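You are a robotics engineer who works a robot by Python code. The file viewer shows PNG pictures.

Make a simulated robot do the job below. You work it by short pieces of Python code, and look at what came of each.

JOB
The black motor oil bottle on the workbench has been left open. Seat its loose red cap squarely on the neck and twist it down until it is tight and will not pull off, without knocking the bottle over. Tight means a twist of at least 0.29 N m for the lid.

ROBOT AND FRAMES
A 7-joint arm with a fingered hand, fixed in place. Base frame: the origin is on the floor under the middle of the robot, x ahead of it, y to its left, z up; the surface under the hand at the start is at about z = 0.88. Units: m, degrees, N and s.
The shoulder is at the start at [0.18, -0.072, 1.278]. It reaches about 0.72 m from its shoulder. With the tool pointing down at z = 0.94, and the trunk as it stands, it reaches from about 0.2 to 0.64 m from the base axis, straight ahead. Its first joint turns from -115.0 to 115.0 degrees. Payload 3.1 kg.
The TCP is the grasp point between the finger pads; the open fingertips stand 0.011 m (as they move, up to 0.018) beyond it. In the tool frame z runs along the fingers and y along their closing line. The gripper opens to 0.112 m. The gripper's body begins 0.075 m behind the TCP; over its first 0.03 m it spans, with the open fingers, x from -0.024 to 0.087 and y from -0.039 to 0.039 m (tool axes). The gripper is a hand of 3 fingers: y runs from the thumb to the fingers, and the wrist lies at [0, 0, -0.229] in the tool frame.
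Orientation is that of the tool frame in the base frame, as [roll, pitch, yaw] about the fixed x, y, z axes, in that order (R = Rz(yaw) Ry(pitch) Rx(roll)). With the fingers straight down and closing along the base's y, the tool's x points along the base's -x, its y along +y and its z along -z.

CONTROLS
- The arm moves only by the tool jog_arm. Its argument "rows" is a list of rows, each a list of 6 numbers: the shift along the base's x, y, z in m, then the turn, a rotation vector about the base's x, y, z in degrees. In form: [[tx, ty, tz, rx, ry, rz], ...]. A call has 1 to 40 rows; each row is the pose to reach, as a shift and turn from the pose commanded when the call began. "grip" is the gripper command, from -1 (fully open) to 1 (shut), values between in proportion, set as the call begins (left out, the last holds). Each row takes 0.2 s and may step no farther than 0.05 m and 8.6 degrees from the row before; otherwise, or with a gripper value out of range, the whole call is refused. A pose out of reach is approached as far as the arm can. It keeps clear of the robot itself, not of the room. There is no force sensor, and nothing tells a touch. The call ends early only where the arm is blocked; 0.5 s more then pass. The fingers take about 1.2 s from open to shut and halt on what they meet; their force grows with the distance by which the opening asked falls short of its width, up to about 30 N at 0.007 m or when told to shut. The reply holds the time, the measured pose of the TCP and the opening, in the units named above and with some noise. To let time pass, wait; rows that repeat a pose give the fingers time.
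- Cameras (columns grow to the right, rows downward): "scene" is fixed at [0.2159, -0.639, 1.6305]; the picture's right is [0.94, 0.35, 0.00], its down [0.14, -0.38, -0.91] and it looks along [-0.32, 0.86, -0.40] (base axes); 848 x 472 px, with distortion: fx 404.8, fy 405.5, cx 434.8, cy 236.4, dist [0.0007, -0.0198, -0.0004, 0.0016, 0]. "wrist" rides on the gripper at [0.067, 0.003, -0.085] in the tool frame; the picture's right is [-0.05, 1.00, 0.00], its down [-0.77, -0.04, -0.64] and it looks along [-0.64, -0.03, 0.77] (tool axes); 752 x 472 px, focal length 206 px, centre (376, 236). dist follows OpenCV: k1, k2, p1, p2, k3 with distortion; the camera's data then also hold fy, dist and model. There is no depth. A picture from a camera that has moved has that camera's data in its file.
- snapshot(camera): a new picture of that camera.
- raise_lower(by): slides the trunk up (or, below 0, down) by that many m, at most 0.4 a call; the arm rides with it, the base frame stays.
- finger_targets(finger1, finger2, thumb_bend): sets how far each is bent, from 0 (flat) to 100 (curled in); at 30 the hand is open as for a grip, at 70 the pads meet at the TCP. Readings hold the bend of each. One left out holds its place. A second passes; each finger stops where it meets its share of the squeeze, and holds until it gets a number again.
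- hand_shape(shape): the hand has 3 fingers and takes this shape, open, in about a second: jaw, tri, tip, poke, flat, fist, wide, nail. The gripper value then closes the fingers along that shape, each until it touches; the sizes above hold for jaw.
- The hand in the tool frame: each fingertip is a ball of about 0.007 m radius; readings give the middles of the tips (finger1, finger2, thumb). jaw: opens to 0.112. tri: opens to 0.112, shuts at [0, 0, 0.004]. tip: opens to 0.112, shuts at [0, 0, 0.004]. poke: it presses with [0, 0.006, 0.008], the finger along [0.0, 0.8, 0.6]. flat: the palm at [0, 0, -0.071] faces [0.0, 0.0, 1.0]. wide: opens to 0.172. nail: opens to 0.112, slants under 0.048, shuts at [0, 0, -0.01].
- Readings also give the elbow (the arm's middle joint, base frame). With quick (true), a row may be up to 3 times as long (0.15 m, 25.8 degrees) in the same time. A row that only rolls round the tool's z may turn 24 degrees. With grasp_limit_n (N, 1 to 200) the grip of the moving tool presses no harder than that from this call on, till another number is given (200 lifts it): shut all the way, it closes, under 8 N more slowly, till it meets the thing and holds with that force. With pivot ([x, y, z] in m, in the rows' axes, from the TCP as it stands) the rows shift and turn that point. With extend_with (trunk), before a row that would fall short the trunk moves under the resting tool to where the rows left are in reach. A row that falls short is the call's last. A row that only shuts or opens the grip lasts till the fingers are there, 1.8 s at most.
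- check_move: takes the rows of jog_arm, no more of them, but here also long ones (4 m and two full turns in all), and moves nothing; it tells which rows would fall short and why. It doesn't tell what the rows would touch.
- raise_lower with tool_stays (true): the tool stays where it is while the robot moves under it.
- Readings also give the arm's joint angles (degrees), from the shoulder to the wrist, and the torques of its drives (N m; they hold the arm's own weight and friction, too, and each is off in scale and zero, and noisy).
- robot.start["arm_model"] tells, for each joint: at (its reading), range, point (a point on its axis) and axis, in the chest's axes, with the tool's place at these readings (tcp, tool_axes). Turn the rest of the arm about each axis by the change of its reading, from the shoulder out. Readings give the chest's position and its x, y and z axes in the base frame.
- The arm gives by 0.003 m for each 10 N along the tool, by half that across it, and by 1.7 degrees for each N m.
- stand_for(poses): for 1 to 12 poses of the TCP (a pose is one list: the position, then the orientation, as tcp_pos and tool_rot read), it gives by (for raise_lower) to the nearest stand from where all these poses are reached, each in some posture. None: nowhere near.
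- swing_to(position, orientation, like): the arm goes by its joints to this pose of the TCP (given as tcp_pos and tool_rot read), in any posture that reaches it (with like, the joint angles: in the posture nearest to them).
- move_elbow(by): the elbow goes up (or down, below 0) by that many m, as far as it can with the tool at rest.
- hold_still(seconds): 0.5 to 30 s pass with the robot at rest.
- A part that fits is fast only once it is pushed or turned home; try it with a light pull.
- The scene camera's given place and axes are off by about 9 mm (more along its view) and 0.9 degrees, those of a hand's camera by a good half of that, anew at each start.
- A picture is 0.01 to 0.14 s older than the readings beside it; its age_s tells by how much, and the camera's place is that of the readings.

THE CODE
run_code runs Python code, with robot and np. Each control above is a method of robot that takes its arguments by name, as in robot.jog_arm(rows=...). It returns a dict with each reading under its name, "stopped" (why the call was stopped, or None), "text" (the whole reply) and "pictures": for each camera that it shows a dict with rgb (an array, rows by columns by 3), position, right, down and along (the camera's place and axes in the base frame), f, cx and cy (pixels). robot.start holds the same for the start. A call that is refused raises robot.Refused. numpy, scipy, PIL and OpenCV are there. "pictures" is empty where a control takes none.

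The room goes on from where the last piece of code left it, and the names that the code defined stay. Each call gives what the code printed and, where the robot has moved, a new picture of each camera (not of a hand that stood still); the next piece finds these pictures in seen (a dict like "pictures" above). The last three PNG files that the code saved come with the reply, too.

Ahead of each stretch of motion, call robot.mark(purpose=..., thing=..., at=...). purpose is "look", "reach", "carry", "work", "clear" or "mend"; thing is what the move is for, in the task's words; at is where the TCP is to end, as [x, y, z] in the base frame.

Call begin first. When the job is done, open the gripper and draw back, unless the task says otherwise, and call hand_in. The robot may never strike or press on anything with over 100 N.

Request:
begin()

```text
The code runs in /workdir/runs/start0.
time_s: 0.0
tcp_pos: [0.4106, 0.0658, 1.2343]
tool_rot: [-180.0, -0.1, -180.0]
grip_width: 0.112
shape: jaw
bend: [30.0, 30.0, 30.0]
fingertips: [[0.0102, 0.0626, 0.0055], [-0.0101, 0.062, 0.0045], [-0.0006, -0.0633, 0.0034]]
joint angles: [30.9, -61.9, 3.4, 111.9, 0.0, 64.6, -59.0]
joint torques: [-0.28, 0.03, -4.64, -1.87, 0.04, 0.01, 0.02]
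elbow: [0.2189, -0.0469, 1.5329]
trunk travel left (down, up): [-0.875, 0.115]
chest position: [0.0032, 0.0017, 1.2986]
chest axes: [[1.0, 0.0004, -0.0011], [-0.0004, 1.0, -0.0007], [0.0011, 0.0007, 1.0]]
at 0 s; pictures: scene, wrist
```

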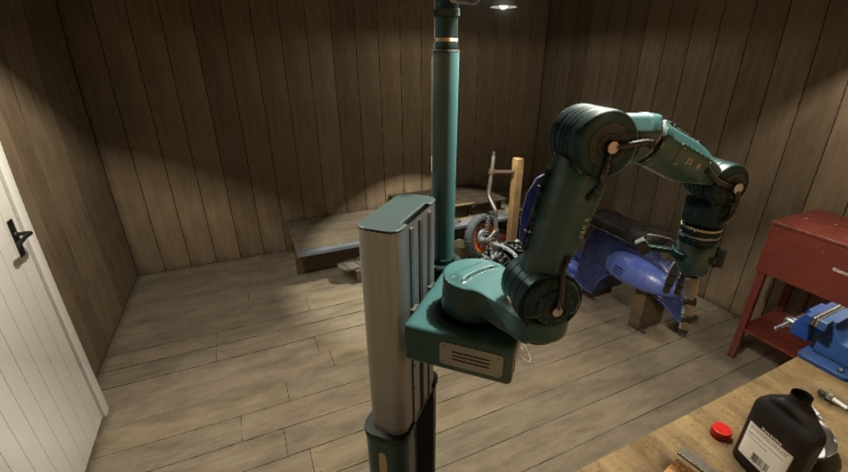

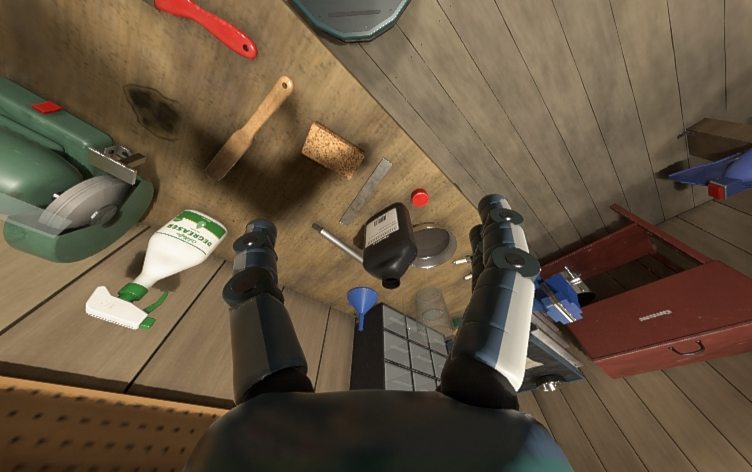

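```python
import numpy as np, cv2
from PIL import Image
s=robot.start
for k,v in s.items():
    if k!='pictures': print(k, v)
for c,p in s['pictures'].items():
    print(c,{k:(v if k!='rgb' else v.shape) for k,v in p.items()})
def crop(img,box,scale,name):
    im=Image.fromarray(img).crop(box); im=im.resize((int(im.width*scale),int(im.height*scale)),Image.BICUBIC); im.save(name)
crop(s['pictures']['scene']['rgb'],(660,340,848,472),6,'a.png')
crop(s['pictures']['wrist']['rgb'],(320,150,500,330),6,'b.png')
```

```text
stopped None
text time_s: 0.0
tcp_pos: [0.4106, 0.0658, 1.2343]
tool_rot: [-180.0, -0.1, -180.0]
grip_width: 0.112
shape: jaw
bend: [30.0, 30.0, 30.0]
fingertips: [[0.0102, 0.0626, 0.0055], [-0.0101, 0.062, 0.0045], [-0.0006, -0.0633, 0.0034]]
joint angles: [30.9, -61.9, 3.4, 111.9, 0.0, 64.6, -59.0]
joint torques: [-0.28, 0.03, -4.64, -1.87, 0.04, 0.01, 0.02]
elbow: [0.2189, -0.0469, 1.5329]
trunk travel left (down, up): [-0.875, 0.115]
chest position: [0.0032, 0.0017, 1.2986]
chest axes: [[1.0, 0.0004, -0.0011], [-0.0004, 1.0, -0.0007], [0.0011, 0.0007, 1.0]]
time_s 0.0
tcp_pos [0.4106, 0.0658, 1.2343]
tool_rot [-180.0, -0.1, -180.0]
grip_width 0.112
shape jaw
bend [30.0, 30.0, 30.0]
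fingertips [[0.0102, 0.0626, 0.0055], [-0.0101, 0.062, 0.0045], [-0.0006, -0.0633, 0.0034]]
joint angles [30.9, -61.9, 3.4, 111.9, 0.0, 64.6, -59.0]
joint torques [-0.28, 0.03, -4.64, -1.87, 0.04, 0.01, 0.02]
elbow [0.2189, -0.0469, 1.5329]
trunk travel left (down, up) [-0.875, 0.115]
chest position [0.0032, 0.0017, 1.2986]
chest axes [[1.0, 0.0004, -0.0011], [-0.0004, 1.0, -0.0007], [0.0011, 0.0007, 1.0]]
arm_model {'at': [30.85, -61.87, 3.44, 111.91, 0.0, 64.65, -59.0], 'range': [[-112.0, 112.0], [-135.0, 135.0], [-18.0, 155.0], [2.0, 147.0], [-164.0, 164.0], [-115.0, 115.0], [-172.0, 172.0]], 'point': [[0.0587, -0.0009, -0.0998], [0.1788, -0.0727, -0.0197], [0.1788, -0.0727, 0.0003], [0.2192, -0.0484, 0.2334], [0.2878, -0.0072, 0.2326], [0.4075, 0.0648, 0.1666], [0.4076, 0.0648, 0.0966]], 'axis': [[0.0011, 0.0007, -1.0], [0.0011, 0.0007, -1.0], [-0.5153, 0.857, 0.0001], [-0.5153, 0.857, 0.0001], [0.775, 0.4659, -0.427], [-0.5153, 0.857, 0.0], [0.0011, 0.0007, -1.0]], 'slides': [False, False, False, False, False, False, False], 'tcp': [0.4078, 0.0649, -0.0621], 'tool_axes': [[-1.0, -0.0003, -0.0011], [-0.0003, 1.0, 0.0007], [0.0011, 0.0007, -1.0]]}
scene {'position': array([ 0.2159, -0.639 ,  1.6305]), 'right': array([0.938 , 0.3466, 0.    ]), 'down': array([ 0.1401, -0.3792, -0.9146]), 'along': array([-0.317 ,  0.8579, -0.4043]), 'f': 404.8, 'cx': 434.8, 'cy': 236.4, 'fy': 405.5, 'dist': array([ 0.0007, -0.0198, -0.0004,  0.0016,  0.    ]), 'model': 'radial', 'age_s': 0.075, 'rgb': (472, 848, 3)}
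wrist {'position': array([0.3436, 0.0711, 1.3197]), 'right': array([ 0.0459,  0.9989, -0.0012]), 'down': array([ 0.7717, -0.0347,  0.6351]), 'along': array([ 0.6344, -0.0301, -0.7725]), 'f': 206.5, 'cx': 376.0, 'cy': 236.0, 'age_s': 0.036, 'rgb': (472, 752, 3)}
at 0 s; pictures: a.png, b.png
```

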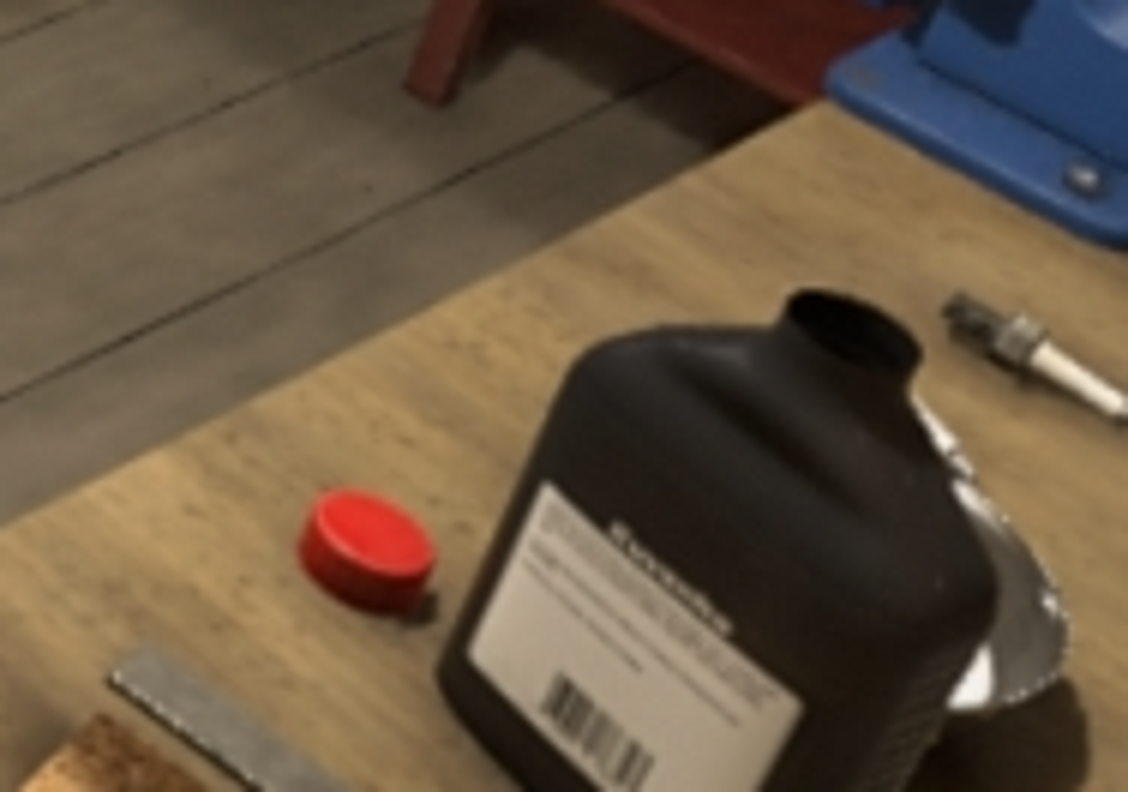

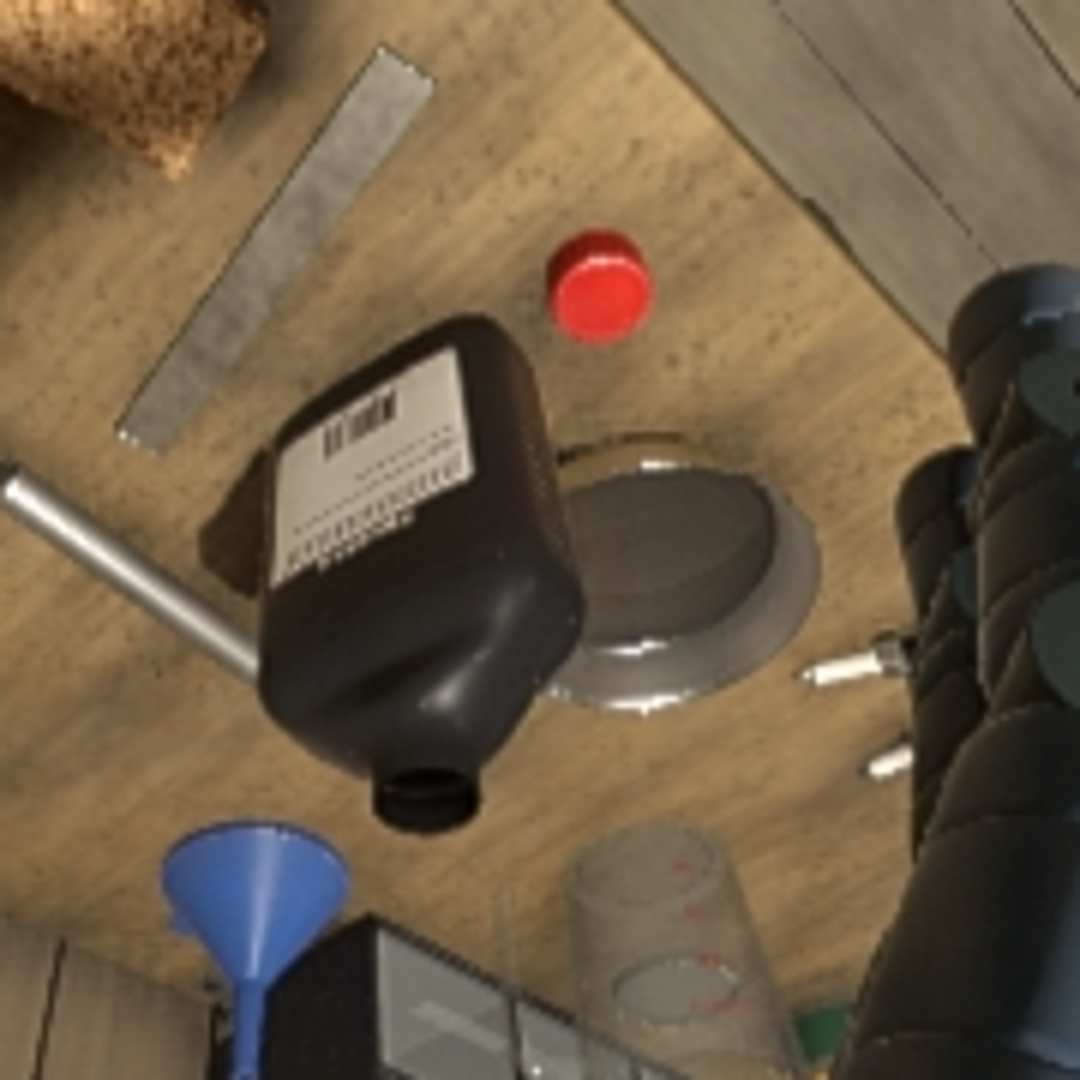

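```python
from scipy.spatial.transform import Rotation as Rot
from scipy.optimize import least_squares
def ray(p,u,v):
    if 'dist' in p:
        K=np.array([[p['f'],0,p['cx']],[0,p['fy'],p['cy']],[0,0,1]])
        x,y=cv2.undistortPoints(np.array([[[u,v]]],float),K,np.array(p['dist']))[0,0]
    else:
        x,y=(u-p['cx'])/p['f'],(v-p['cy'])/p['f']
    d=p['right']*x+p['down']*y+p['along']
    return np.array(p['position']),d/np.linalg.norm(d)
def proj(p,P):
    P=np.atleast_2d(P)-p['position']
    c=np.stack([P@p['right'],P@p['down'],P@p['along']],1)
    if 'dist' in p:
        K=np.array([[p['f'],0,p['cx']],[0,p['fy'],p['cy']],[0,0,1]])
        return cv2.projectPoints(c,np.zeros(3),np.zeros(3),K,np.array(p['dist']))[0][:,0]
    return np.stack([p['cx']+p['f']*c[:,0]/c[:,2],p['cy']+p['f']*c[:,1]/c[:,2]],1)
def tri(rays):
    A=np.zeros((3,3));b=np.zeros(3)
    for o,d in rays:
        M=np.eye(3)-np.outer(d,d);A+=M;b+=M@o
    P=np.linalg.solve(A,b)
    return P,[np.linalg.norm((P-o)-d*((P-o)@d)) for o,d in rays]
def onz(p,u,v,z):
    o,d=ray(p,u,v); return o+d*(z-o[2])/d[2]
S0=s['pictures']['scene'];W0=s['pictures']['wrist']
def sc(x,y): return (660+x/6-.5,340+y/6-.5)
def wr(x,y): return (320+x/6-.5,150+y/6-.5)
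for n,a,b in [('cap',(374,533),(601,298)),('neck',(853,329),(427,800)),('rulerA',(110,679),(383,47)),('rulerB',(152,646),(435,82)),('label TL',(547,483),(473,478)),('label TR',(802,700),(274,585)),('label BL',(468,654),(455,347))]:
    print(n,tri([ray(S0,*sc(*a)),ray(W0,*wr(*b))]))
print(onz(W0,*wr(601,298),0.895),onz(S0,*sc(374,533),0.895))
```

```text
cap (array([0.57892093, 0.1584485 , 0.90546709]), [np.float64(0.001266043639471147), np.float64(0.0012660436394710793)])
neck (array([0.63906616, 0.08307165, 1.09107358]), [np.float64(8.539525106203743e-05), np.float64(8.539525106177955e-05)])
rulerA (array([0.48749216, 0.07908361, 0.88627635]), [np.float64(0.00212624720377039), np.float64(0.0021262472037703833)])
rulerB (array([0.5014435 , 0.0969085 , 0.88763133]), [np.float64(0.0006913259926852377), np.float64(0.0006913259926853535)])
label TL (array([0.59394396, 0.10329501, 0.99326783]), [np.float64(0.0016984343168856605), np.float64(0.0016984343168854846)])
label TR (array([0.64163241, 0.03370915, 0.99241587]), [np.float64(0.00016840515851611375), np.float64(0.0001684051585158612)])
label BL (array([0.59300959, 0.10314888, 0.91346776]), [np.float64(0.001243862075361782), np.float64(0.00124386207536179)])
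[0.58635844 0.16088618 0.895     ] [0.58273361 0.16915605 0.895     ]
at 0 s; pictures: none, as the robot has not moved
```

```python
crop(S0['rgb'],(610,150,780,350),5,'a.png')
def gam(img,g=0.55): return (255*(img/255.)**g).astype(np.uint8)
crop(gam(S0['rgb']),(700,370,848,472),7,'b.png')
crop(gam(W0['rgb']),(345,180,445,300),8,'c.png')
print(proj(S0,[[0.4106,0.0658,1.2343+h] for h in (0,0.075,0.105,0.16,0.229)]))
```

```text
[[680.58046474 306.84016981]
 [691.65487107 268.71741651]
 [696.34871964 252.48581067]
 [705.37318672 221.13538043]
 [717.50000887 178.63317786]]
at 0 s; pictures: a.png, b.png, c.png
```

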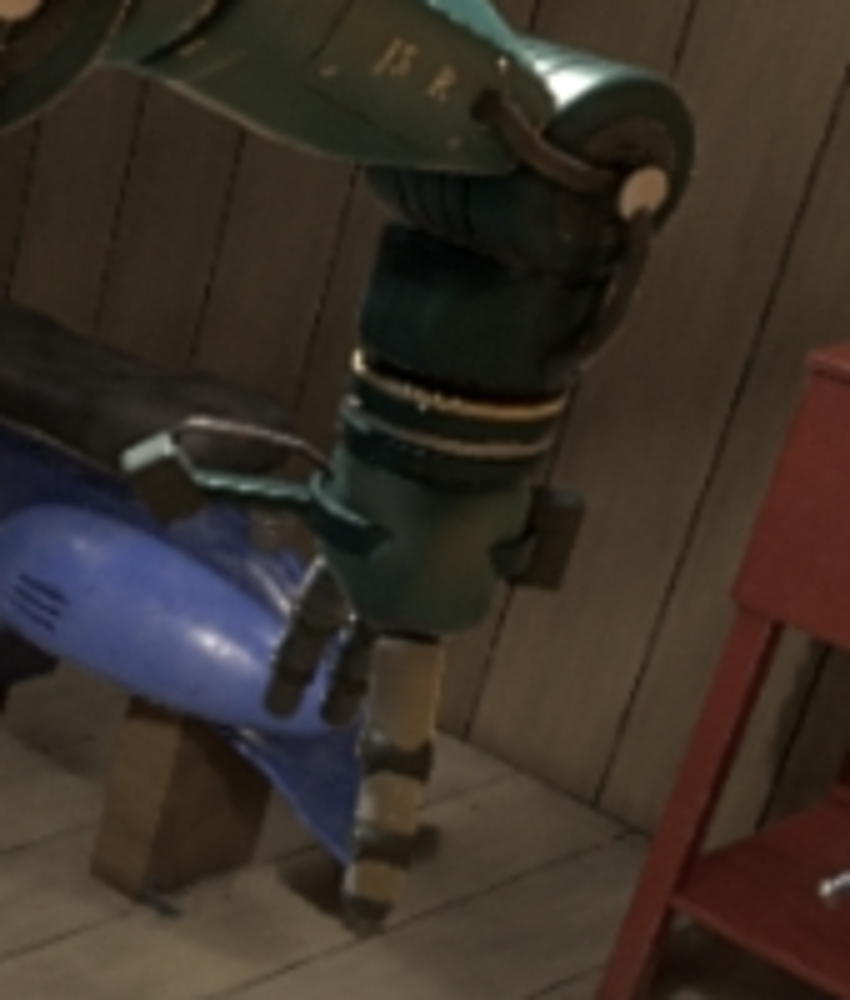

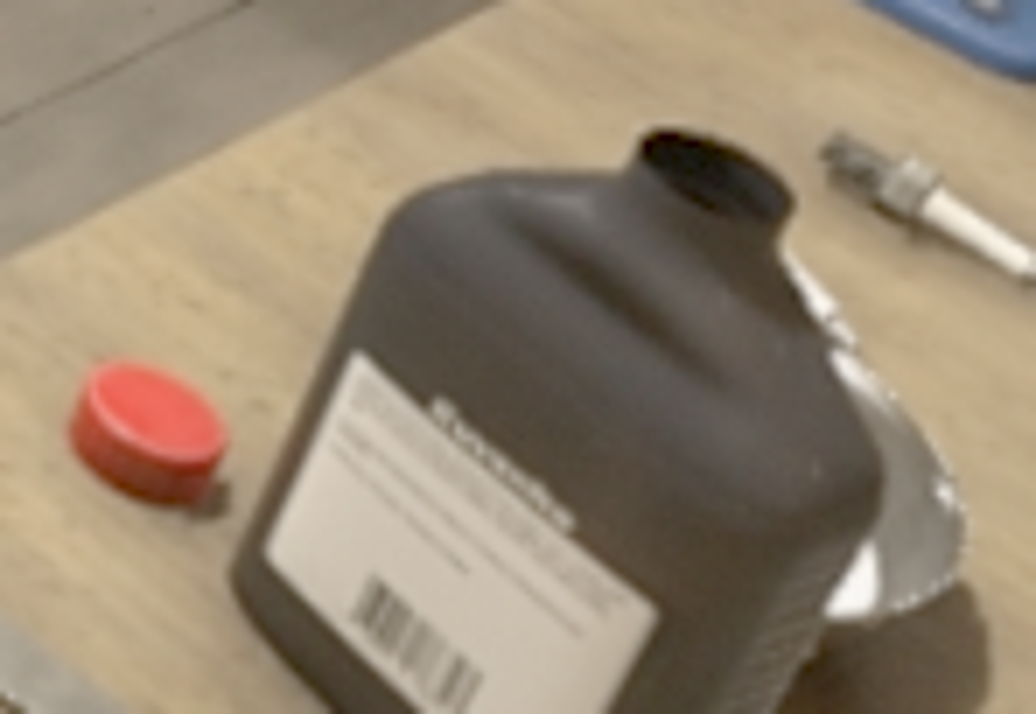

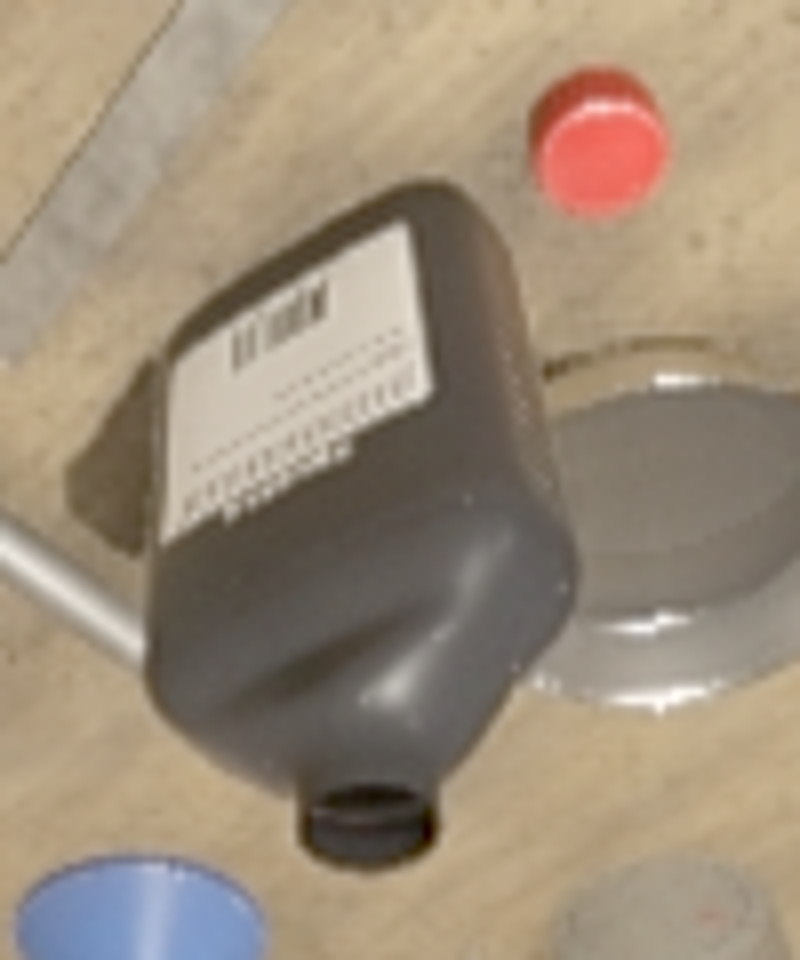

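```python
def wc(x,y): return (345+x/8-.5,180+y/8-.5)
def sb(x,y): return (700+x/7-.5,370+y/7-.5)
img=np.full((900,900,3),255,np.uint8)
def tp(P): return (int((P[0]-0.5)*4000),int((0.225-P[1])*4000))
for p,f,pts,col in [(W0,wc,[(505,260),(530,340),(555,450),(578,560),(158,380),(150,520),(145,650)],(255,0,0)),(S0,sb,[(232,575),(290,440),(340,320),(385,220),(870,530),(820,630),(770,710)],(0,0,255))]:
    for q in pts:
        o,d=ray(p,*f(*q)); cv2.line(img,tp(o+d*0.2),tp(o+d*1.4),col,1)
for q in [(175,335),(240,280),(320,228),(400,185),(430,180),(470,205)]:
    cv2.circle(img,tp(onz(W0,*wc(*q),0.887)),4,(255,0,0),-1)
for q in [(232,575),(260,635),(325,710)]:
    cv2.circle(img,tp(onz(S0,*sb(*q),0.887)),4,(0,0,255),-1)
for P in [(0.594,0.1033),(0.6416,0.0337)]: cv2.circle(img,tp(P),4,(0,150,0),-1)
cv2.circle(img,tp((0.639,0.083)),64,(0,0,0),1)
cv2.circle(img,tp((0.580,0.159)),76,(200,0,0),2)
cv2.circle(img,tp((0.580,0.159)),160,(200,100,0),1)
Image.fromarray(img).save('a.png')
R0=Rot.from_euler('xyz',s['tool_rot'],degrees=True)
print(robot.check_move(rows=[[0.15,0.11,-0.18,0,0,-55],[0.17,0.094,-0.335,0,0,-55],[0.17,0.094,-0.1,0,0,-55],[0.228,0.017,-0.1,0,0,90],[0.228,0.017,-0.14,0,0,90]]))
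```

```text
{'stopped': None, 'text': 'every row is in reach\nfingertips at the last pose, as now bent (base frame): [[0.575, 0.073, 1.09], [0.575, 0.093, 1.09], [0.7, 0.083, 1.091]]', 'every row is in reach': '', 'fingertips at the last pose, as now bent (base frame)': [[0.575, 0.073, 1.09], [0.575, 0.093, 1.09], [0.7, 0.083, 1.091]], 'pictures': {}}
at 0 s; pictures: scene, wrist, a.png
```

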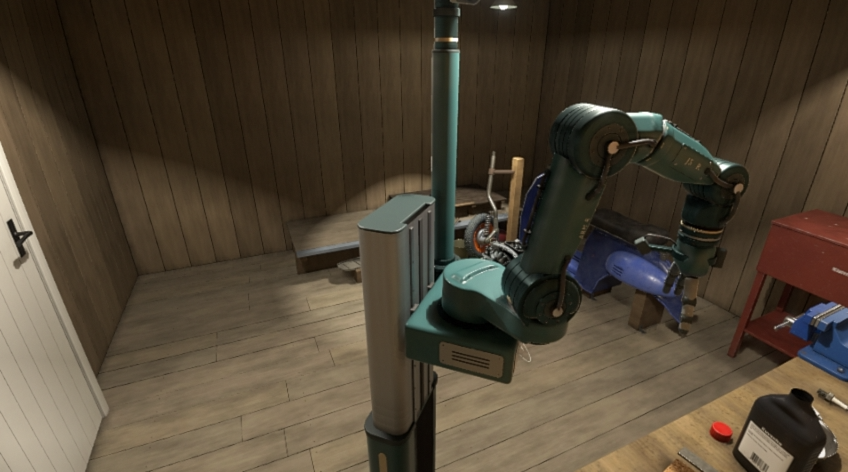

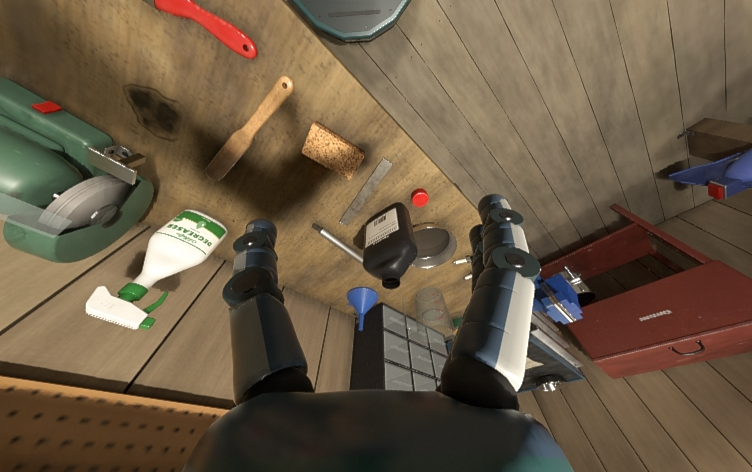

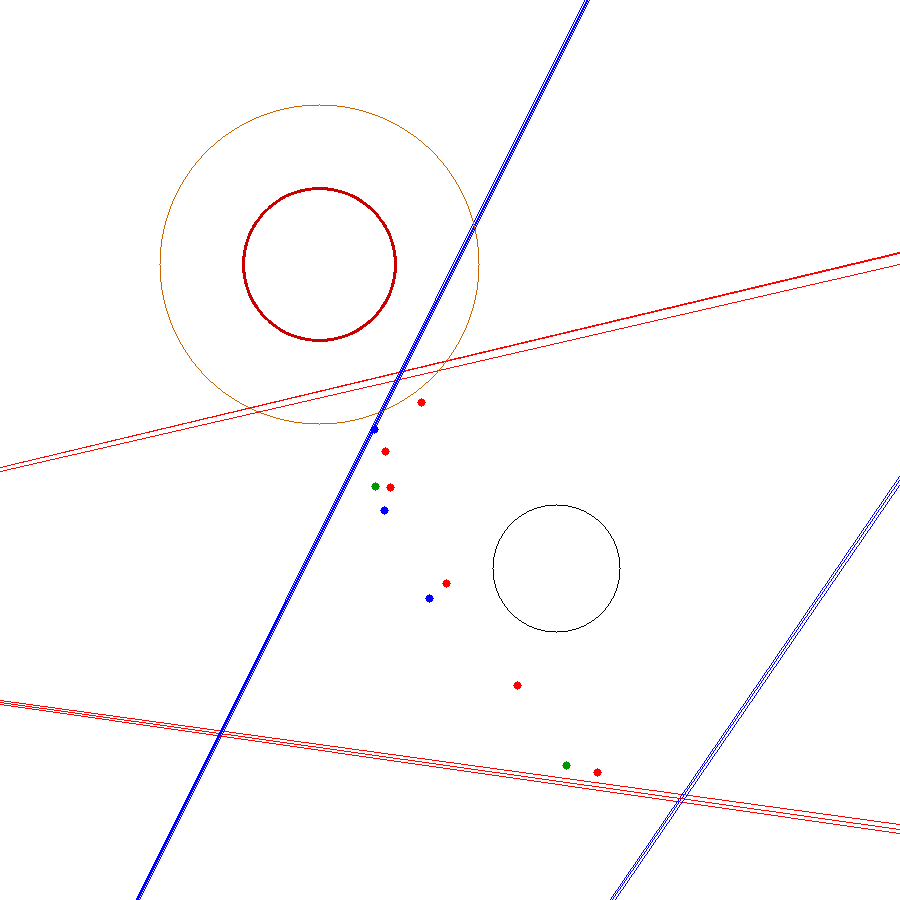

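```python
def Rtool(az,lean=0.0):
    # tool pointing down, tool x at azimuth az; lean>0 tips the wrist toward tool +x
    a=np.radians(az); x=np.array([np.cos(a),np.sin(a),0]); z=np.array([0,0,-1.]); y=np.cross(z,x)
    R=Rot.from_matrix(np.stack([x,y,z],1))
    return Rot.from_rotvec(np.cross([0,0,1],x)*np.radians(lean))*R
cmd={'p':np.array([0.4106,0.0658,1.2343]),'R':Rtool(180)}
log=[]
def show(r):
    print({k:r.get(k) for k in ['time_s','stopped','tcp_pos','tool_rot','grip_width','bend','fingertips','joint angles','joint torques']})
def send(poses,**kw):
    rows=[list(map(float,p-cmd['p']))+list(map(float,(R*cmd['R'].inv()).as_rotvec(degrees=True))) for p,R in poses]
    r=robot.jog_arm(rows=rows,**kw)
    cmd['p'],cmd['R']=poses[-1][0].copy(),poses[-1][1]
    log.append(r); show(r); return r
def ease(n):
    t=np.arange(1,n+1)/n; return 0.35*t+0.65*(3*t**2-2*t**3)
def line(p,R,v=0.035,w=7.0,n=None,via=None):
    p=np.array(p,float); rv=(R*cmd['R'].inv()).as_rotvec()
    p0=cmd['p']; c=(p0+p)/2 if via is None else np.array(via,float)
    L=np.linalg.norm(c-p0)+np.linalg.norm(p-c)
    if n is None: n=max(2,int(np.ceil(1.33*max(L/v,np.degrees(np.linalg.norm(rv))/w))))
    return [((1-t)**2*p0+2*t*(1-t)*c+t*t*p,Rot.from_rotvec(rv*t)*cmd['R']) for t in ease(n)]
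views=[(W0,s)]
def grab(r=None):
    q=robot.snapshot(camera='wrist'); return q
robot.mark(purpose='reach',thing='red cap',at=[0.580,0.160,0.905])
r=send(line([0.558,0.182,1.10],Rtool(124.5),via=[0.51,0.165,1.20]),grip=-0.25)
print(r['pictures'].keys())
```

```text
{'time_s': 3.4, 'stopped': None, 'tcp_pos': [0.5575, 0.1826, 1.1007], 'tool_rot': [-179.9, 0.1, 124.7], 'grip_width': 0.0698, 'bend': [45.0, 45.0, 45.0], 'fingertips': [[0.009, 0.0419, 0.0037], [-0.0107, 0.0426, 0.0037], [0.0003, -0.0422, 0.0039]], 'joint angles': [6.0, -34.8, 48.5, 75.2, -0.1, 56.2, -5.9], 'joint torques': [-0.04, 0.25, -9.16, -1.88, 0.04, 0.04, 0.02]}
dict_keys([])
at 3 s; pictures: scene, wrist
```

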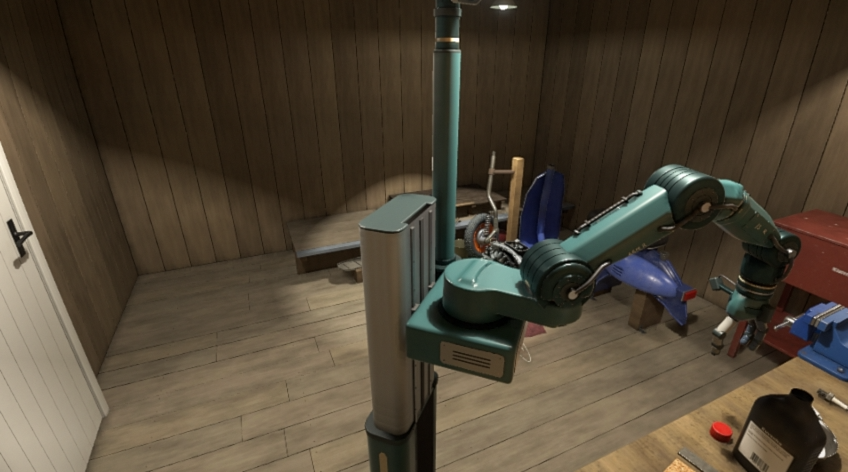

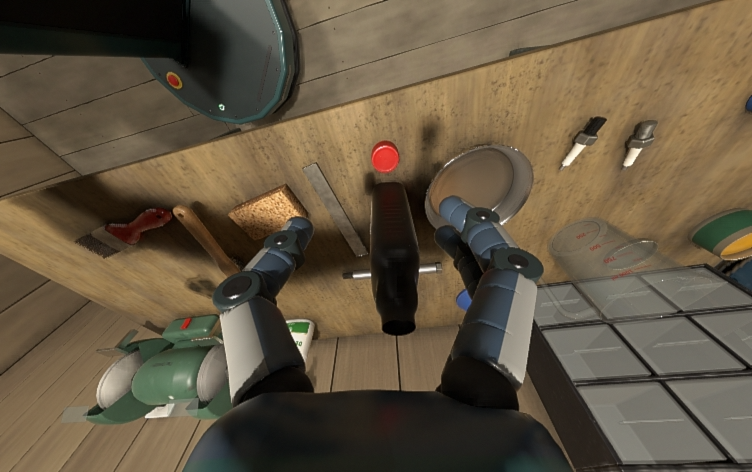

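```python
W1=seen['wrist'];S1=seen['scene'];views.append((W1,r))
print({k:v for k,v in W1.items() if k!='rgb'})
crop(gam(W1['rgb'],0.6),(340,130,440,230),10,'a.png')
crop(gam(W1['rgb'],0.5),(345,245,445,345),10,'b.png')
crop(gam(S1['rgb'],0.6),(690,220,830,380),6,'c.png')
```

```text
{'position': array([0.5212, 0.2393, 1.1857]), 'right': array([8.471e-01, 5.315e-01, 7.000e-04]), 'down': array([ 0.4091, -0.6526,  0.6378]), 'along': array([ 0.3393, -0.54  , -0.7702]), 'f': 206.5, 'cx': 376.0, 'cy': 236.0, 'age_s': 0.035}
at 3 s; pictures: a.png, b.png, c.png
```

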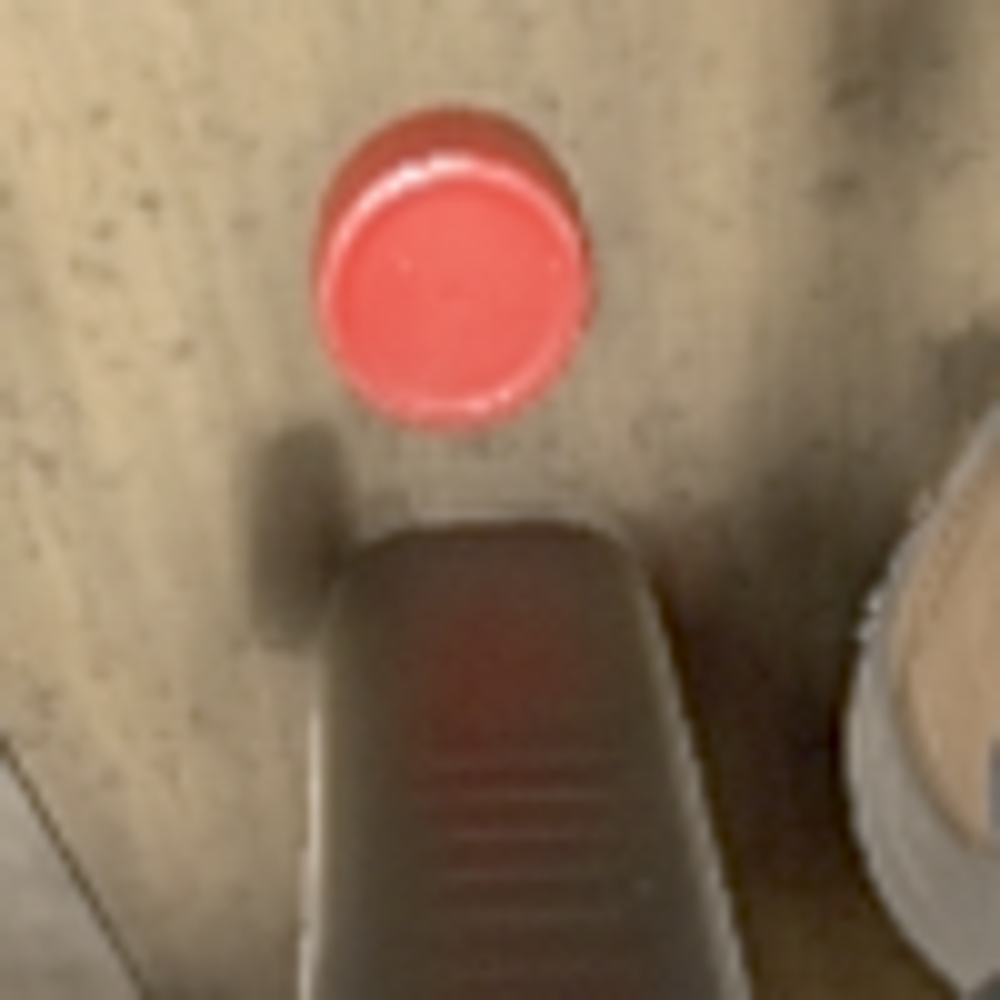

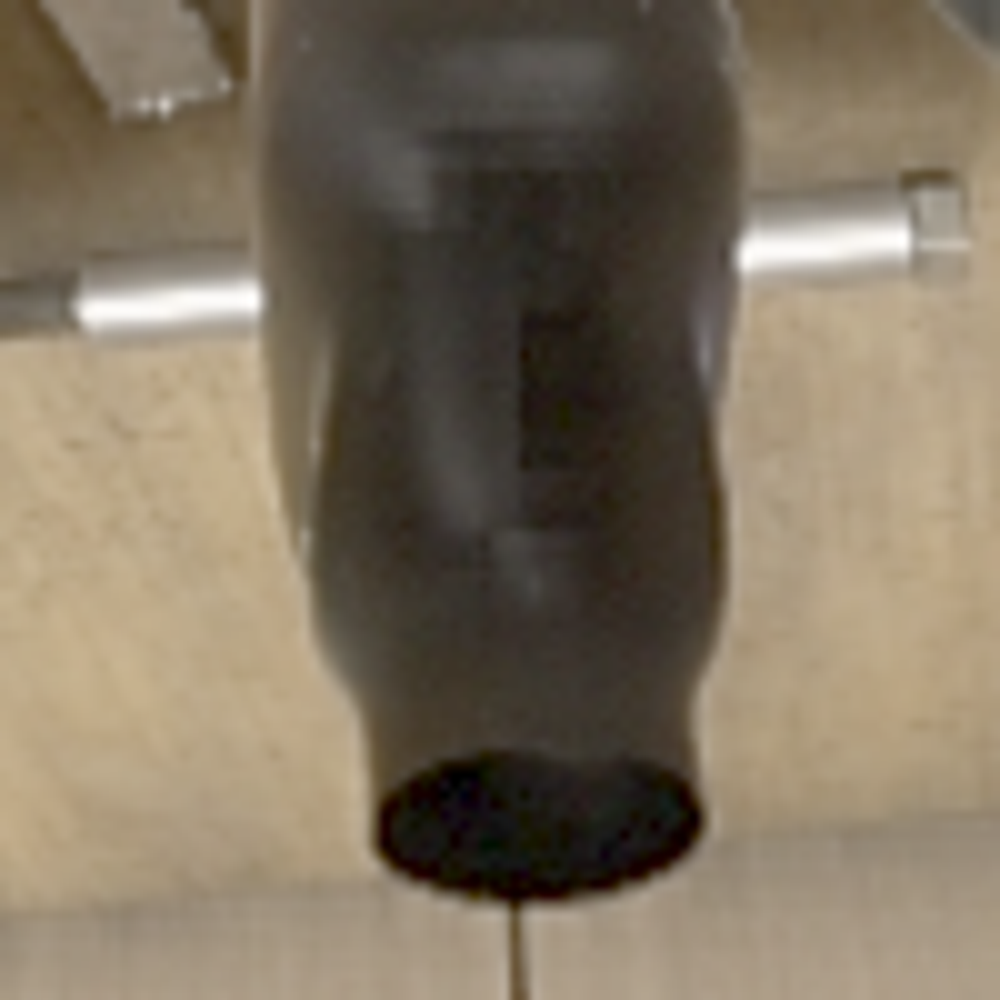

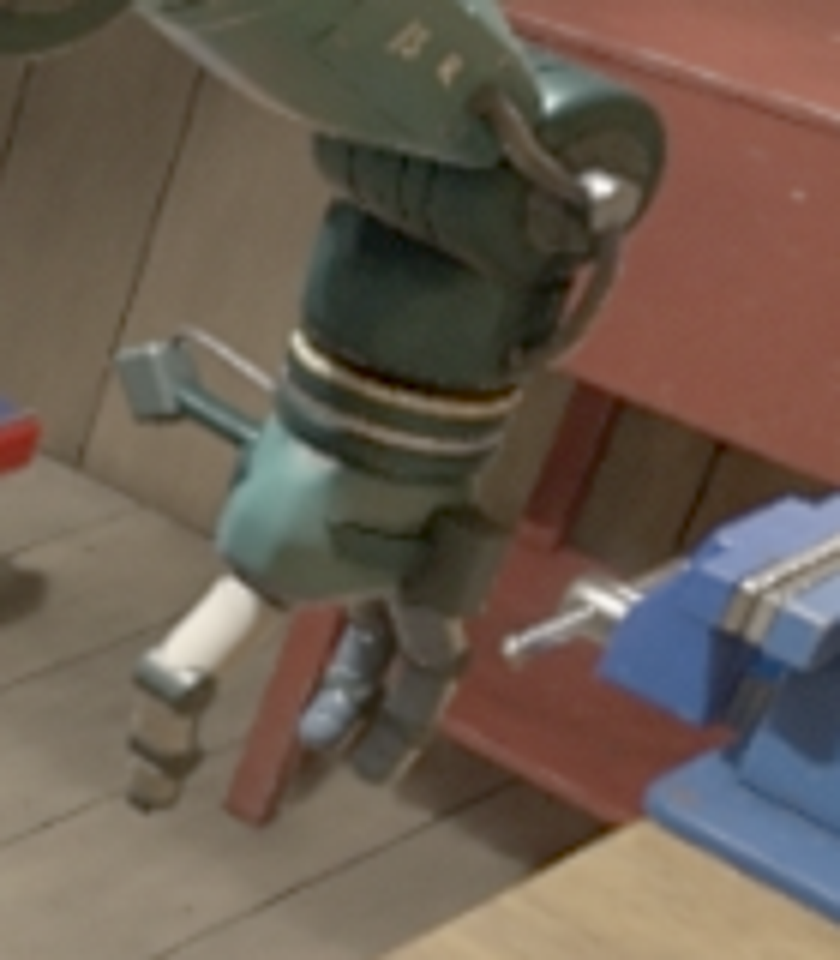

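```python
c1=(340+45.5-.5,130+29.0-.5); n1=(345+54-.5,245+82.7-.5)
c0=wc(601,160); n0=wc(368,827)
print('cap',tri([ray(W0,*c0),ray(W1,*c1)]),tri([ray(S0,*sc(374,533)),ray(W1,*c1)]))
print('neck',tri([ray(W0,*n0),ray(W1,*n1)]),tri([ray(S0,*sc(853,329)),ray(W1,*n1)]))
for z in (0.88,0.885,0.89): print(z,'bottle end',onz(W1,340+48.5-.5,130+52-.5,z),'cap near bottom',onz(W1,340+45.5-.5,130+10.5-.5,z))
def ortho(p,z,x0=0.25,y1=0.45,n=700,res=0.001):
    X,Y=np.meshgrid(x0+np.arange(n)*res,y1-np.arange(n)*res)
    P=np.stack([X.ravel(),Y.ravel(),np.full(X.size,z)],1)
    uv=proj(p,P).astype(np.float32).reshape(n,n,2)
    return cv2.remap(p['rgb'],uv[...,0],uv[...,1],cv2.INTER_CUBIC)
Image.fromarray(np.hstack([ortho(W0,0.885),ortho(W1,0.885)])).save('a.png')
```

```text
cap (array([0.58562306, 0.16091985, 0.8965396 ]), [np.float64(0.0007674507045523997), np.float64(0.0007674507045524783)]) (array([0.58204621, 0.16306778, 0.90071255]), [np.float64(0.002008994569198908), np.float64(0.002008994569198773)])
neck (array([0.6453444 , 0.08303658, 1.08653375]), [np.float64(0.00010202008411689649), np.float64(0.00010202008411683705)]) (array([0.64174342, 0.08694456, 1.08865095]), [np.float64(0.0007014533285226017), np.float64(0.0007014533285223389)])
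0.88 bottle end [0.6125871  0.12956661 0.88      ] cap near bottom [0.57451529 0.17812789 0.88      ]
0.885 bottle end [0.61109238 0.1313614  0.885     ] cap near bottom [0.57364327 0.17912841 0.885     ]
0.89 bottle end [0.60959767 0.13315618 0.89      ] cap near bottom [0.57277125 0.18012894 0.89      ]
at 3 s; pictures: a.png
```

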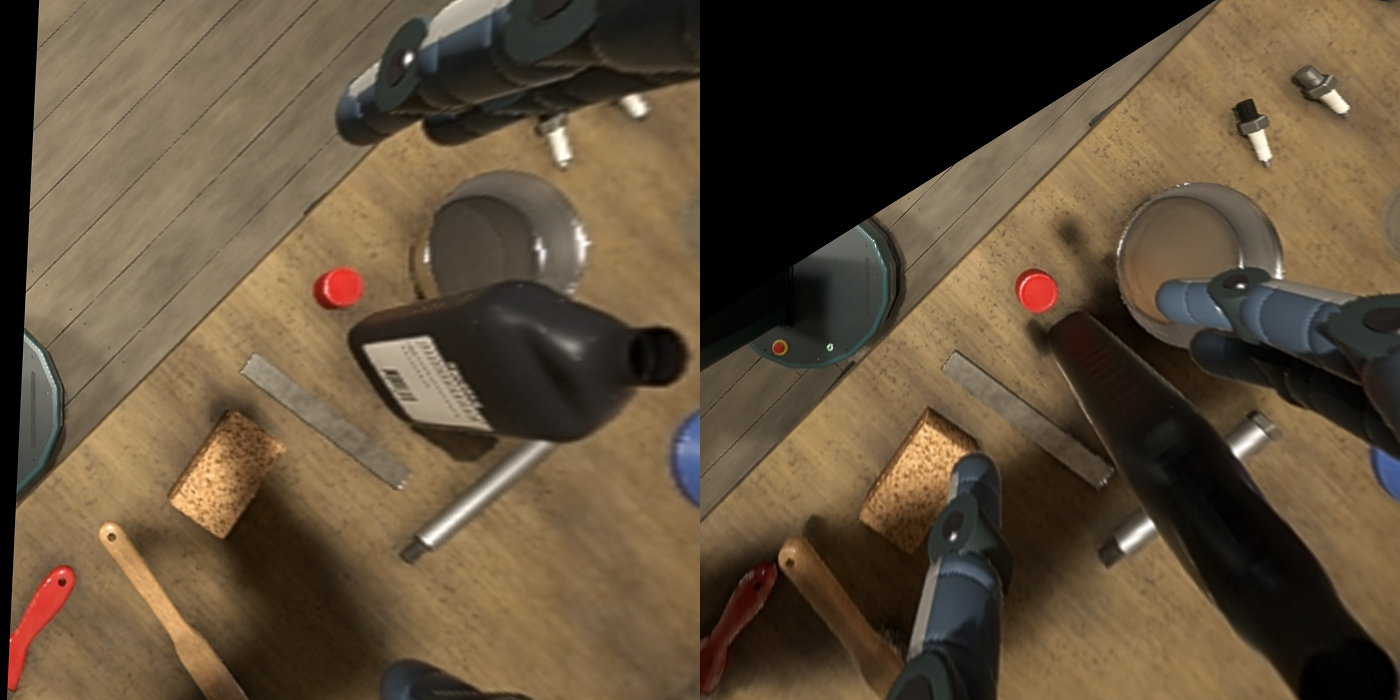

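```python
def toolpose(r): return np.array(r['tcp_pos']),Rot.from_euler('xyz',r['tool_rot'],degrees=True)
for p,rr in views:
    t,R=toolpose(rr); print(R.inv().apply(p['position']-t),R.inv().apply(p['right']),R.inv().apply(p['along']))
def corr(p,x):
    # x: camera-frame offset (m) and rotvec (rad)
    C=np.stack([p['right'],p['down'],p['along']],1); U,_,Vt=np.linalg.svd(C); C=U@Vt
    C2=C@Rot.from_rotvec(x[3:6]).as_matrix()
    q=dict(p); q['position']=p['position']+C@x[:3]; q['right'],q['down'],q['along']=C2.T
    return q
def hp(im,s1=0.8,s2=5):
    g=np.log(cv2.cvtColor(im,cv2.COLOR_RGB2GRAY).astype(np.float32)+10)
    return cv2.GaussianBlur(g,(0,0),s1)-cv2.GaussianBlur(g,(0,0),s2)
def wood(im):
    f=cv2.GaussianBlur(im,(0,0),2).astype(float)+1
    rg=f[...,0]/f[...,1]; rb=f[...,0]/f[...,2]
    return ((rb>1.5)&(rg>1.1)&(rg<1.42)&(f[...,0]>60)).astype(np.float32)
def match(pa,pb,z,x0=0.25,y1=0.45,n=700,res=0.001,h=18,sr=8,th=0.55,step=18):
    A=ortho(pa,z,x0,y1,n,res);B=ortho(pb,z,x0,y1,n,res); a=hp(A);b=hp(B); m=wood(A)*wood(B); out=[]
    for i in range(h+sr,n-h-sr,step):
        for j in range(h+sr,n-h-sr,step):
            if m[i-h-3:i+h+4,j-h-3:j+h+4].mean()<0.995: continue
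            c=cv2.matchTemplate(b[i-h-sr:i+h+sr+1,j-h-sr:j+h+sr+1],a[i-h:i+h+1,j-h:j+h+1],cv2.TM_CCOEFF_NORMED)
            k,l=np.unravel_index(c.argmax(),c.shape)
            if c[k,l]<th or k in(0,2*sr) or l in (0,2*sr): continue
            dk=0.5*(c[k-1,l]-c[k+1,l])/(c[k-1,l]-2*c[k,l]+c[k+1,l]); dl=0.5*(c[k,l-1]-c[k,l+1])/(c[k,l-1]-2*c[k,l]+c[k,l+1])
            Pa=[x0+j*res,y1-i*res,z];Pb=[x0+(j+l-sr+dl)*res,y1-(i+k-sr+dk)*res,z]
            out.append((proj(pa,Pa)[0],proj(pb,Pb)[0],Pa,Pb,c[k,l]))
    return out
M01=match(W0,W1,0.882,th=0.45); print(len(M01))
for m in M01: print(np.round(m[2][:2],3),np.round((np.array(m[3])-m[2])[:2]*1000,1),round(m[4],2))
```

```text
[ 0.06714895  0.0053     -0.08528293] [-0.04590202  0.9989      0.00111989] [-0.6357473  -0.0301      0.77139159]
[ 0.06713196  0.00228576 -0.08512142] [-0.04526828  0.99900768 -0.00236459] [-0.6357691  -0.02711124  0.77135929]
108
[0.852 0.316] [2.3 3.3] 0.7
[0.852 0.298] [2.7 2.9] 0.76
[0.87  0.298] [2.2 3.6] 0.64
[0.888 0.298] [2.4 3.1] 0.74
[0.906 0.298] [3.1 2.8] 0.77
[0.636 0.28 ] [1.7 2.3] 0.93
[0.654 0.28 ] [1.8 2.3] 0.86
[0.672 0.28 ] [1.9 2.4] 0.79
[0.852 0.28 ] [2.3 3. ] 0.78
[0.87 0.28] [1.9 3.1] 0.77
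[0.888 0.28 ] [2.1 3.2] 0.75
[0.906 0.28 ] [2.9 3. ] 0.78
[0.636 0.262] [1.7 2.2] 0.84
[0.654 0.262] [1.8 2.1] 0.82
[0.852 0.262] [2. 3.] 0.74
[0.87  0.262] [2.  3.1] 0.78
[0.888 0.262] [2.1 3.3] 0.74
[0.906 0.262] [2.6 3.1] 0.74
[0.6   0.244] [1.4 2. ] 0.87
[0.618 0.244] [1.5 2.3] 0.83
[0.636 0.244] [1.3 2.3] 0.84
[0.654 0.244] [1.3 2.7] 0.75
[0.87  0.244] [1.8 3.8] 0.75
[0.888 0.244] [2.3 3.2] 0.76
[0.906 0.244] [2.4 3.3] 0.71
[0.87  0.226] [2. 4.] 0.77
[0.888 0.226] [2.1 3.6] 0.75
[0.906 0.226] [1.6 3.6] 0.71
[0.582 0.208] [1.4 2.2] 0.85
[0.6   0.208] [0.7 2.5] 0.47
[0.618 0.208] [1.8 2.5] 0.45
[0.87  0.208] [2.5 3.7] 0.71
[0.888 0.208] [2.2 3.7] 0.72
[0.906 0.208] [2.3 3. ] 0.73
[0.87 0.19] [2.4 3.5] 0.69
[0.888 0.19 ] [1.9 3.5] 0.71
[0.906 0.19 ] [1.7 3.2] 0.79
[0.528 0.172] [1.4 1.9] 0.95
[0.51  0.154] [1.2 2. ] 0.97
[0.528 0.154] [1.4 2.2] 0.91
[0.51  0.136] [1.2 2.3] 0.92
[0.528 0.136] [1.3 2.2] 0.93
[0.492 0.118] [1.2 2.3] 0.91
[0.51  0.118] [1.3 2.4] 0.88
[0.528 0.118] [1.4 2.4] 0.9
[0.546 0.118] [1.3 2.4] 0.93
[0.456 0.082] [1.  2.5] 0.92
[0.438 0.064] [1.2 2.5] 0.92
[0.456 0.064] [1.1 2.6] 0.83
[0.42  0.046] [1.3 2.8] 0.93
[0.438 0.046] [1.2 2.6] 0.89
[0.402 0.028] [1.4 2.8] 0.93
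[0.42  0.028] [1.4 2.9] 0.92
[0.384 0.01 ] [1.5 2.8] 0.94
[0.402 0.01 ] [1.5 3.1] 0.94
[0.42 0.01] [1.4 3.1] 0.91
[ 0.366 -0.008] [1.6 2.9] 0.95
[ 0.384 -0.008] [1.6 2.9] 0.94
[ 0.402 -0.008] [1.5 3.2] 0.93
[ 0.87  -0.008] [0.4 4.5] 0.78
[ 0.888 -0.008] [-0.1  3. ] 0.49
[ 0.348 -0.026] [1.8 3.1] 0.97
[ 0.366 -0.026] [1.7 3. ] 0.93
[ 0.384 -0.026] [1.7 3. ] 0.91
[ 0.834 -0.026] [0.6 3.6] 0.77
[ 0.852 -0.026] [0.1 4.3] 0.85
[ 0.87  -0.026] [-0.   4.8] 0.82
[ 0.888 -0.026] [-0.1  4.6] 0.72
[ 0.33  -0.044] [1.9 3.4] 0.96
[ 0.348 -0.044] [1.8 3.4] 0.94
[ 0.366 -0.044] [1.8 3.1] 0.89
[ 0.384 -0.044] [1.7 3.1] 0.87
[ 0.852 -0.044] [0.3 4.3] 0.78
[ 0.87  -0.044] [-0.   4.9] 0.86
[ 0.888 -0.044] [-0.3  4.8] 0.82
[ 0.312 -0.062] [2.2 3.4] 0.95
[ 0.33  -0.062] [1.7 3.7] 0.79
[ 0.87  -0.062] [-0.4  4.8] 0.78
[ 0.888 -0.062] [-0.4  4.9] 0.78
[ 0.906 -0.062] [-0.5  5. ] 0.78
[ 0.294 -0.08 ] [1.9 3.8] 0.92
[ 0.888 -0.08 ] [-0.8  5.2] 0.79
[ 0.906 -0.08 ] [-0.8  5.1] 0.86
[ 0.906 -0.098] [-0.7  5.2] 0.88
[ 0.906 -0.116] [0. 5.] 0.83
[ 0.636 -0.134] [-0.6  5. ] 0.64
[ 0.69  -0.134] [0.1 5.2] 0.83
[ 0.708 -0.134] [-1.   5.6] 0.79
[ 0.636 -0.152] [0.4 5.4] 0.86
[ 0.654 -0.152] [0.3 5.3] 0.89
[ 0.672 -0.152] [0.2 5.2] 0.92
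[ 0.69  -0.152] [-0.7  5.9] 0.94
[ 0.708 -0.152] [-0.7  5.8] 0.93
[ 0.726 -0.152] [-1.   5.9] 0.51
[ 0.654 -0.17 ] [-0.2  5.8] 0.93
[ 0.672 -0.17 ] [-0.3  5.7] 0.93
[ 0.69 -0.17] [-0.7  6.2] 0.92
[ 0.708 -0.17 ] [-0.8  6.1] 0.91
[ 0.726 -0.17 ] [-0.9  5.9] 0.88
[ 0.654 -0.188] [-0.1  6. ] 0.78
[ 0.672 -0.188] [-0.6  6.4] 0.79
[ 0.69  -0.188] [-0.2  6.1] 0.84
[ 0.708 -0.188] [-0.3  5.9] 0.84
[ 0.726 -0.188] [-0.8  6. ] 0.86
[ 0.744 -0.188] [-1.1  6. ] 0.83
[ 0.726 -0.206] [-0.8  6.9] 0.8
[ 0.744 -0.206] [-1.6  7.1] 0.88
[ 0.762 -0.206] [-2.3  6.6] 0.72
at 3 s; pictures: none, as the robot has not moved
```

```python
qs=[robot.snapshot(camera='wrist') for i in range(8)]
print(qs[0].keys()); print(qs[0]['text'])
for q in qs:
    p=q['pictures']['wrist']; print(q.get('time_s'),q.get('tcp_pos'),q.get('tool_rot'),p['position'],p['right'],p['along'])
```

```text
dict_keys(['stopped', 'text', 'taken', 'pictures'])
taken
None None None [0.5212 0.2393 1.1857] [8.471e-01 5.315e-01 7.000e-04] [ 0.3393 -0.54   -0.7702]
None None None [0.5212 0.2393 1.1857] [8.471e-01 5.315e-01 7.000e-04] [ 0.3393 -0.54   -0.7702]
None None None [0.5212 0.2393 1.1857] [8.471e-01 5.315e-01 7.000e-04] [ 0.3393 -0.54   -0.7702]
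None None None [0.5212 0.2393 1.1857] [8.471e-01 5.315e-01 7.000e-04] [ 0.3393 -0.54   -0.7702]
None None None [0.5212 0.2393 1.1857] [8.471e-01 5.315e-01 7.000e-04] [ 0.3393 -0.54   -0.7702]
None None None [0.5212 0.2393 1.1857] [8.471e-01 5.315e-01 7.000e-04] [ 0.3393 -0.54   -0.7702]
None None None [0.5212 0.2393 1.1857] [8.471e-01 5.315e-01 7.000e-04] [ 0.3393 -0.54   -0.7702]
None None None [0.5212 0.2393 1.1857] [8.471e-01 5.315e-01 7.000e-04] [ 0.3393 -0.54   -0.7702]
at 3 s; pictures: none, as the robot has not moved
```

```python
def avg(n=6,cam='wrist'):
    qs=[robot.snapshot(camera=cam)['pictures'][cam] for i in range(n)]
    p=dict(qs[-1]); p['rgb']=np.mean([q['rgb'] for q in qs],0).round().astype(np.uint8); return p
W1=dict(qs[0]['pictures']['wrist']); W1['rgb']=np.mean([q['pictures']['wrist']['rgb'] for q in qs],0).round().astype(np.uint8)
V=[W0,W1]
MM={(0,1):match(W0,W1,0.882,th=0.7)}
def rays(p,uv):
    uv=np.atleast_2d(uv); d=p['right']*((uv[:,:1]-p['cx'])/p['f'])+p['down']*((uv[:,1:]-p['cy'])/p['f'])+p['along']; return d
def plane(p,uv,z):
    d=rays(p,uv); return p['position']+d*((z-p['position'][2])/d[:,2:])
def cams(x): return [corr(corr(p,x[:6]),x[7+6*i:13+6*i]) for i,p in enumerate(V)]
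def resid(x):
    C=cams(x); out=[x[:3]/0.003,x[3:6]/np.radians(0.4),[(x[6]-0.88)/0.006]]
    for i in range(len(V)): out+=[x[7+6*i:10+6*i]/0.0006,x[10+6*i:13+6*i]/np.radians(0.1)]
    for (i,j),M in MM.items():
        a=np.array([m[0] for m in M]);b=np.array([m[1] for m in M])
        out.append(((proj(C[i],plane(C[j],b,x[6]))-a)/0.3).ravel())
    return np.concatenate(out)
def BA():
    x0=np.zeros(7+6*len(V));x0[6]=0.88
    f=least_squares(resid,x0,x_scale=0.001,loss='soft_l1'); sd=np.sqrt(np.diag(np.linalg.inv(f.jac.T@f.jac)))
    print('mount mm',np.round(f.x[:3]*1e3,1),np.round(sd[:3]*1e3,1),'deg',np.round(np.degrees(f.x[3:6]),2),np.round(np.degrees(sd[3:6]),2),'z',round(f.x[6],4),round(sd[6],4),'rms',np.sqrt(np.mean(f.fun**2)))
    for i in range(len(V)): print(' view',i,np.round(f.x[7+6*i:10+6*i]*1e3,1),np.round(np.degrees(f.x[10+6*i:13+6*i]),2))
    return f.x
X=BA();C=cams(X)
print('cap',tri([ray(C[0],*c0),ray(C[1],*c1)]));print('neck',tri([ray(C[0],*n0),ray(C[1],*n1)]))
print('bottle end',onz(C[1],340+48.5-.5,130+52-.5,X[6]+0.002))
```

```text
mount mm [ 0.9 -2.3 -2.5] [1.9 2.6 3.5] deg [-0.36  0.11  0.08] [0.09 0.24 0.28] z 0.8787 0.004 rms 0.41443468037266157
 view 0 [-0.1 -0.2  0.1] [-0.04  0.04  0.03]
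 view 1 [ 0.1  0.2 -0.2] [ 0.02 -0.03 -0.03]
cap (array([0.58587292, 0.16323773, 0.89778292]), [np.float64(0.000581374313405925), np.float64(0.0005813743134058201)])
neck (array([0.64575054, 0.08477511, 1.08747641]), [np.float64(0.00031902994777041957), np.float64(0.0003190299477702542)])
bottle end [0.61331161 0.1314133  0.88073513]
at 3 s; pictures: none, as the robot has not moved
```

```python
r=send(line([0.5825,0.1675,0.940],Rtool(124.5),v=0.03,via=[0.574,0.177,1.03]))
W2=avg(); V.append(W2); R2=r
crop(gam(W2['rgb'],0.7),(270,110,510,330),4.5,'a.png')
S2=avg(4,'scene'); crop(gam(S2['rgb'],0.6),(670,290,848,472),5.5,'b.png')
```

```text
{'time_s': 5.3, 'stopped': None, 'tcp_pos': [0.5812, 0.1685, 0.9403], 'tool_rot': [-179.9, 0.1, 124.6], 'grip_width': 0.0698, 'bend': [45.0, 45.0, 45.0], 'fingertips': [[0.009, 0.0419, 0.0037], [-0.0107, 0.0426, 0.0037], [0.0003, -0.0422, 0.0039]], 'joint angles': [1.2, -25.3, 77.9, 59.5, -0.1, 42.5, -10.5], 'joint torques': [0.28, -0.03, -10.09, -1.29, 0.0, -0.08, 0.01]}
at 5 s; pictures: scene, wrist, a.png, b.png
```

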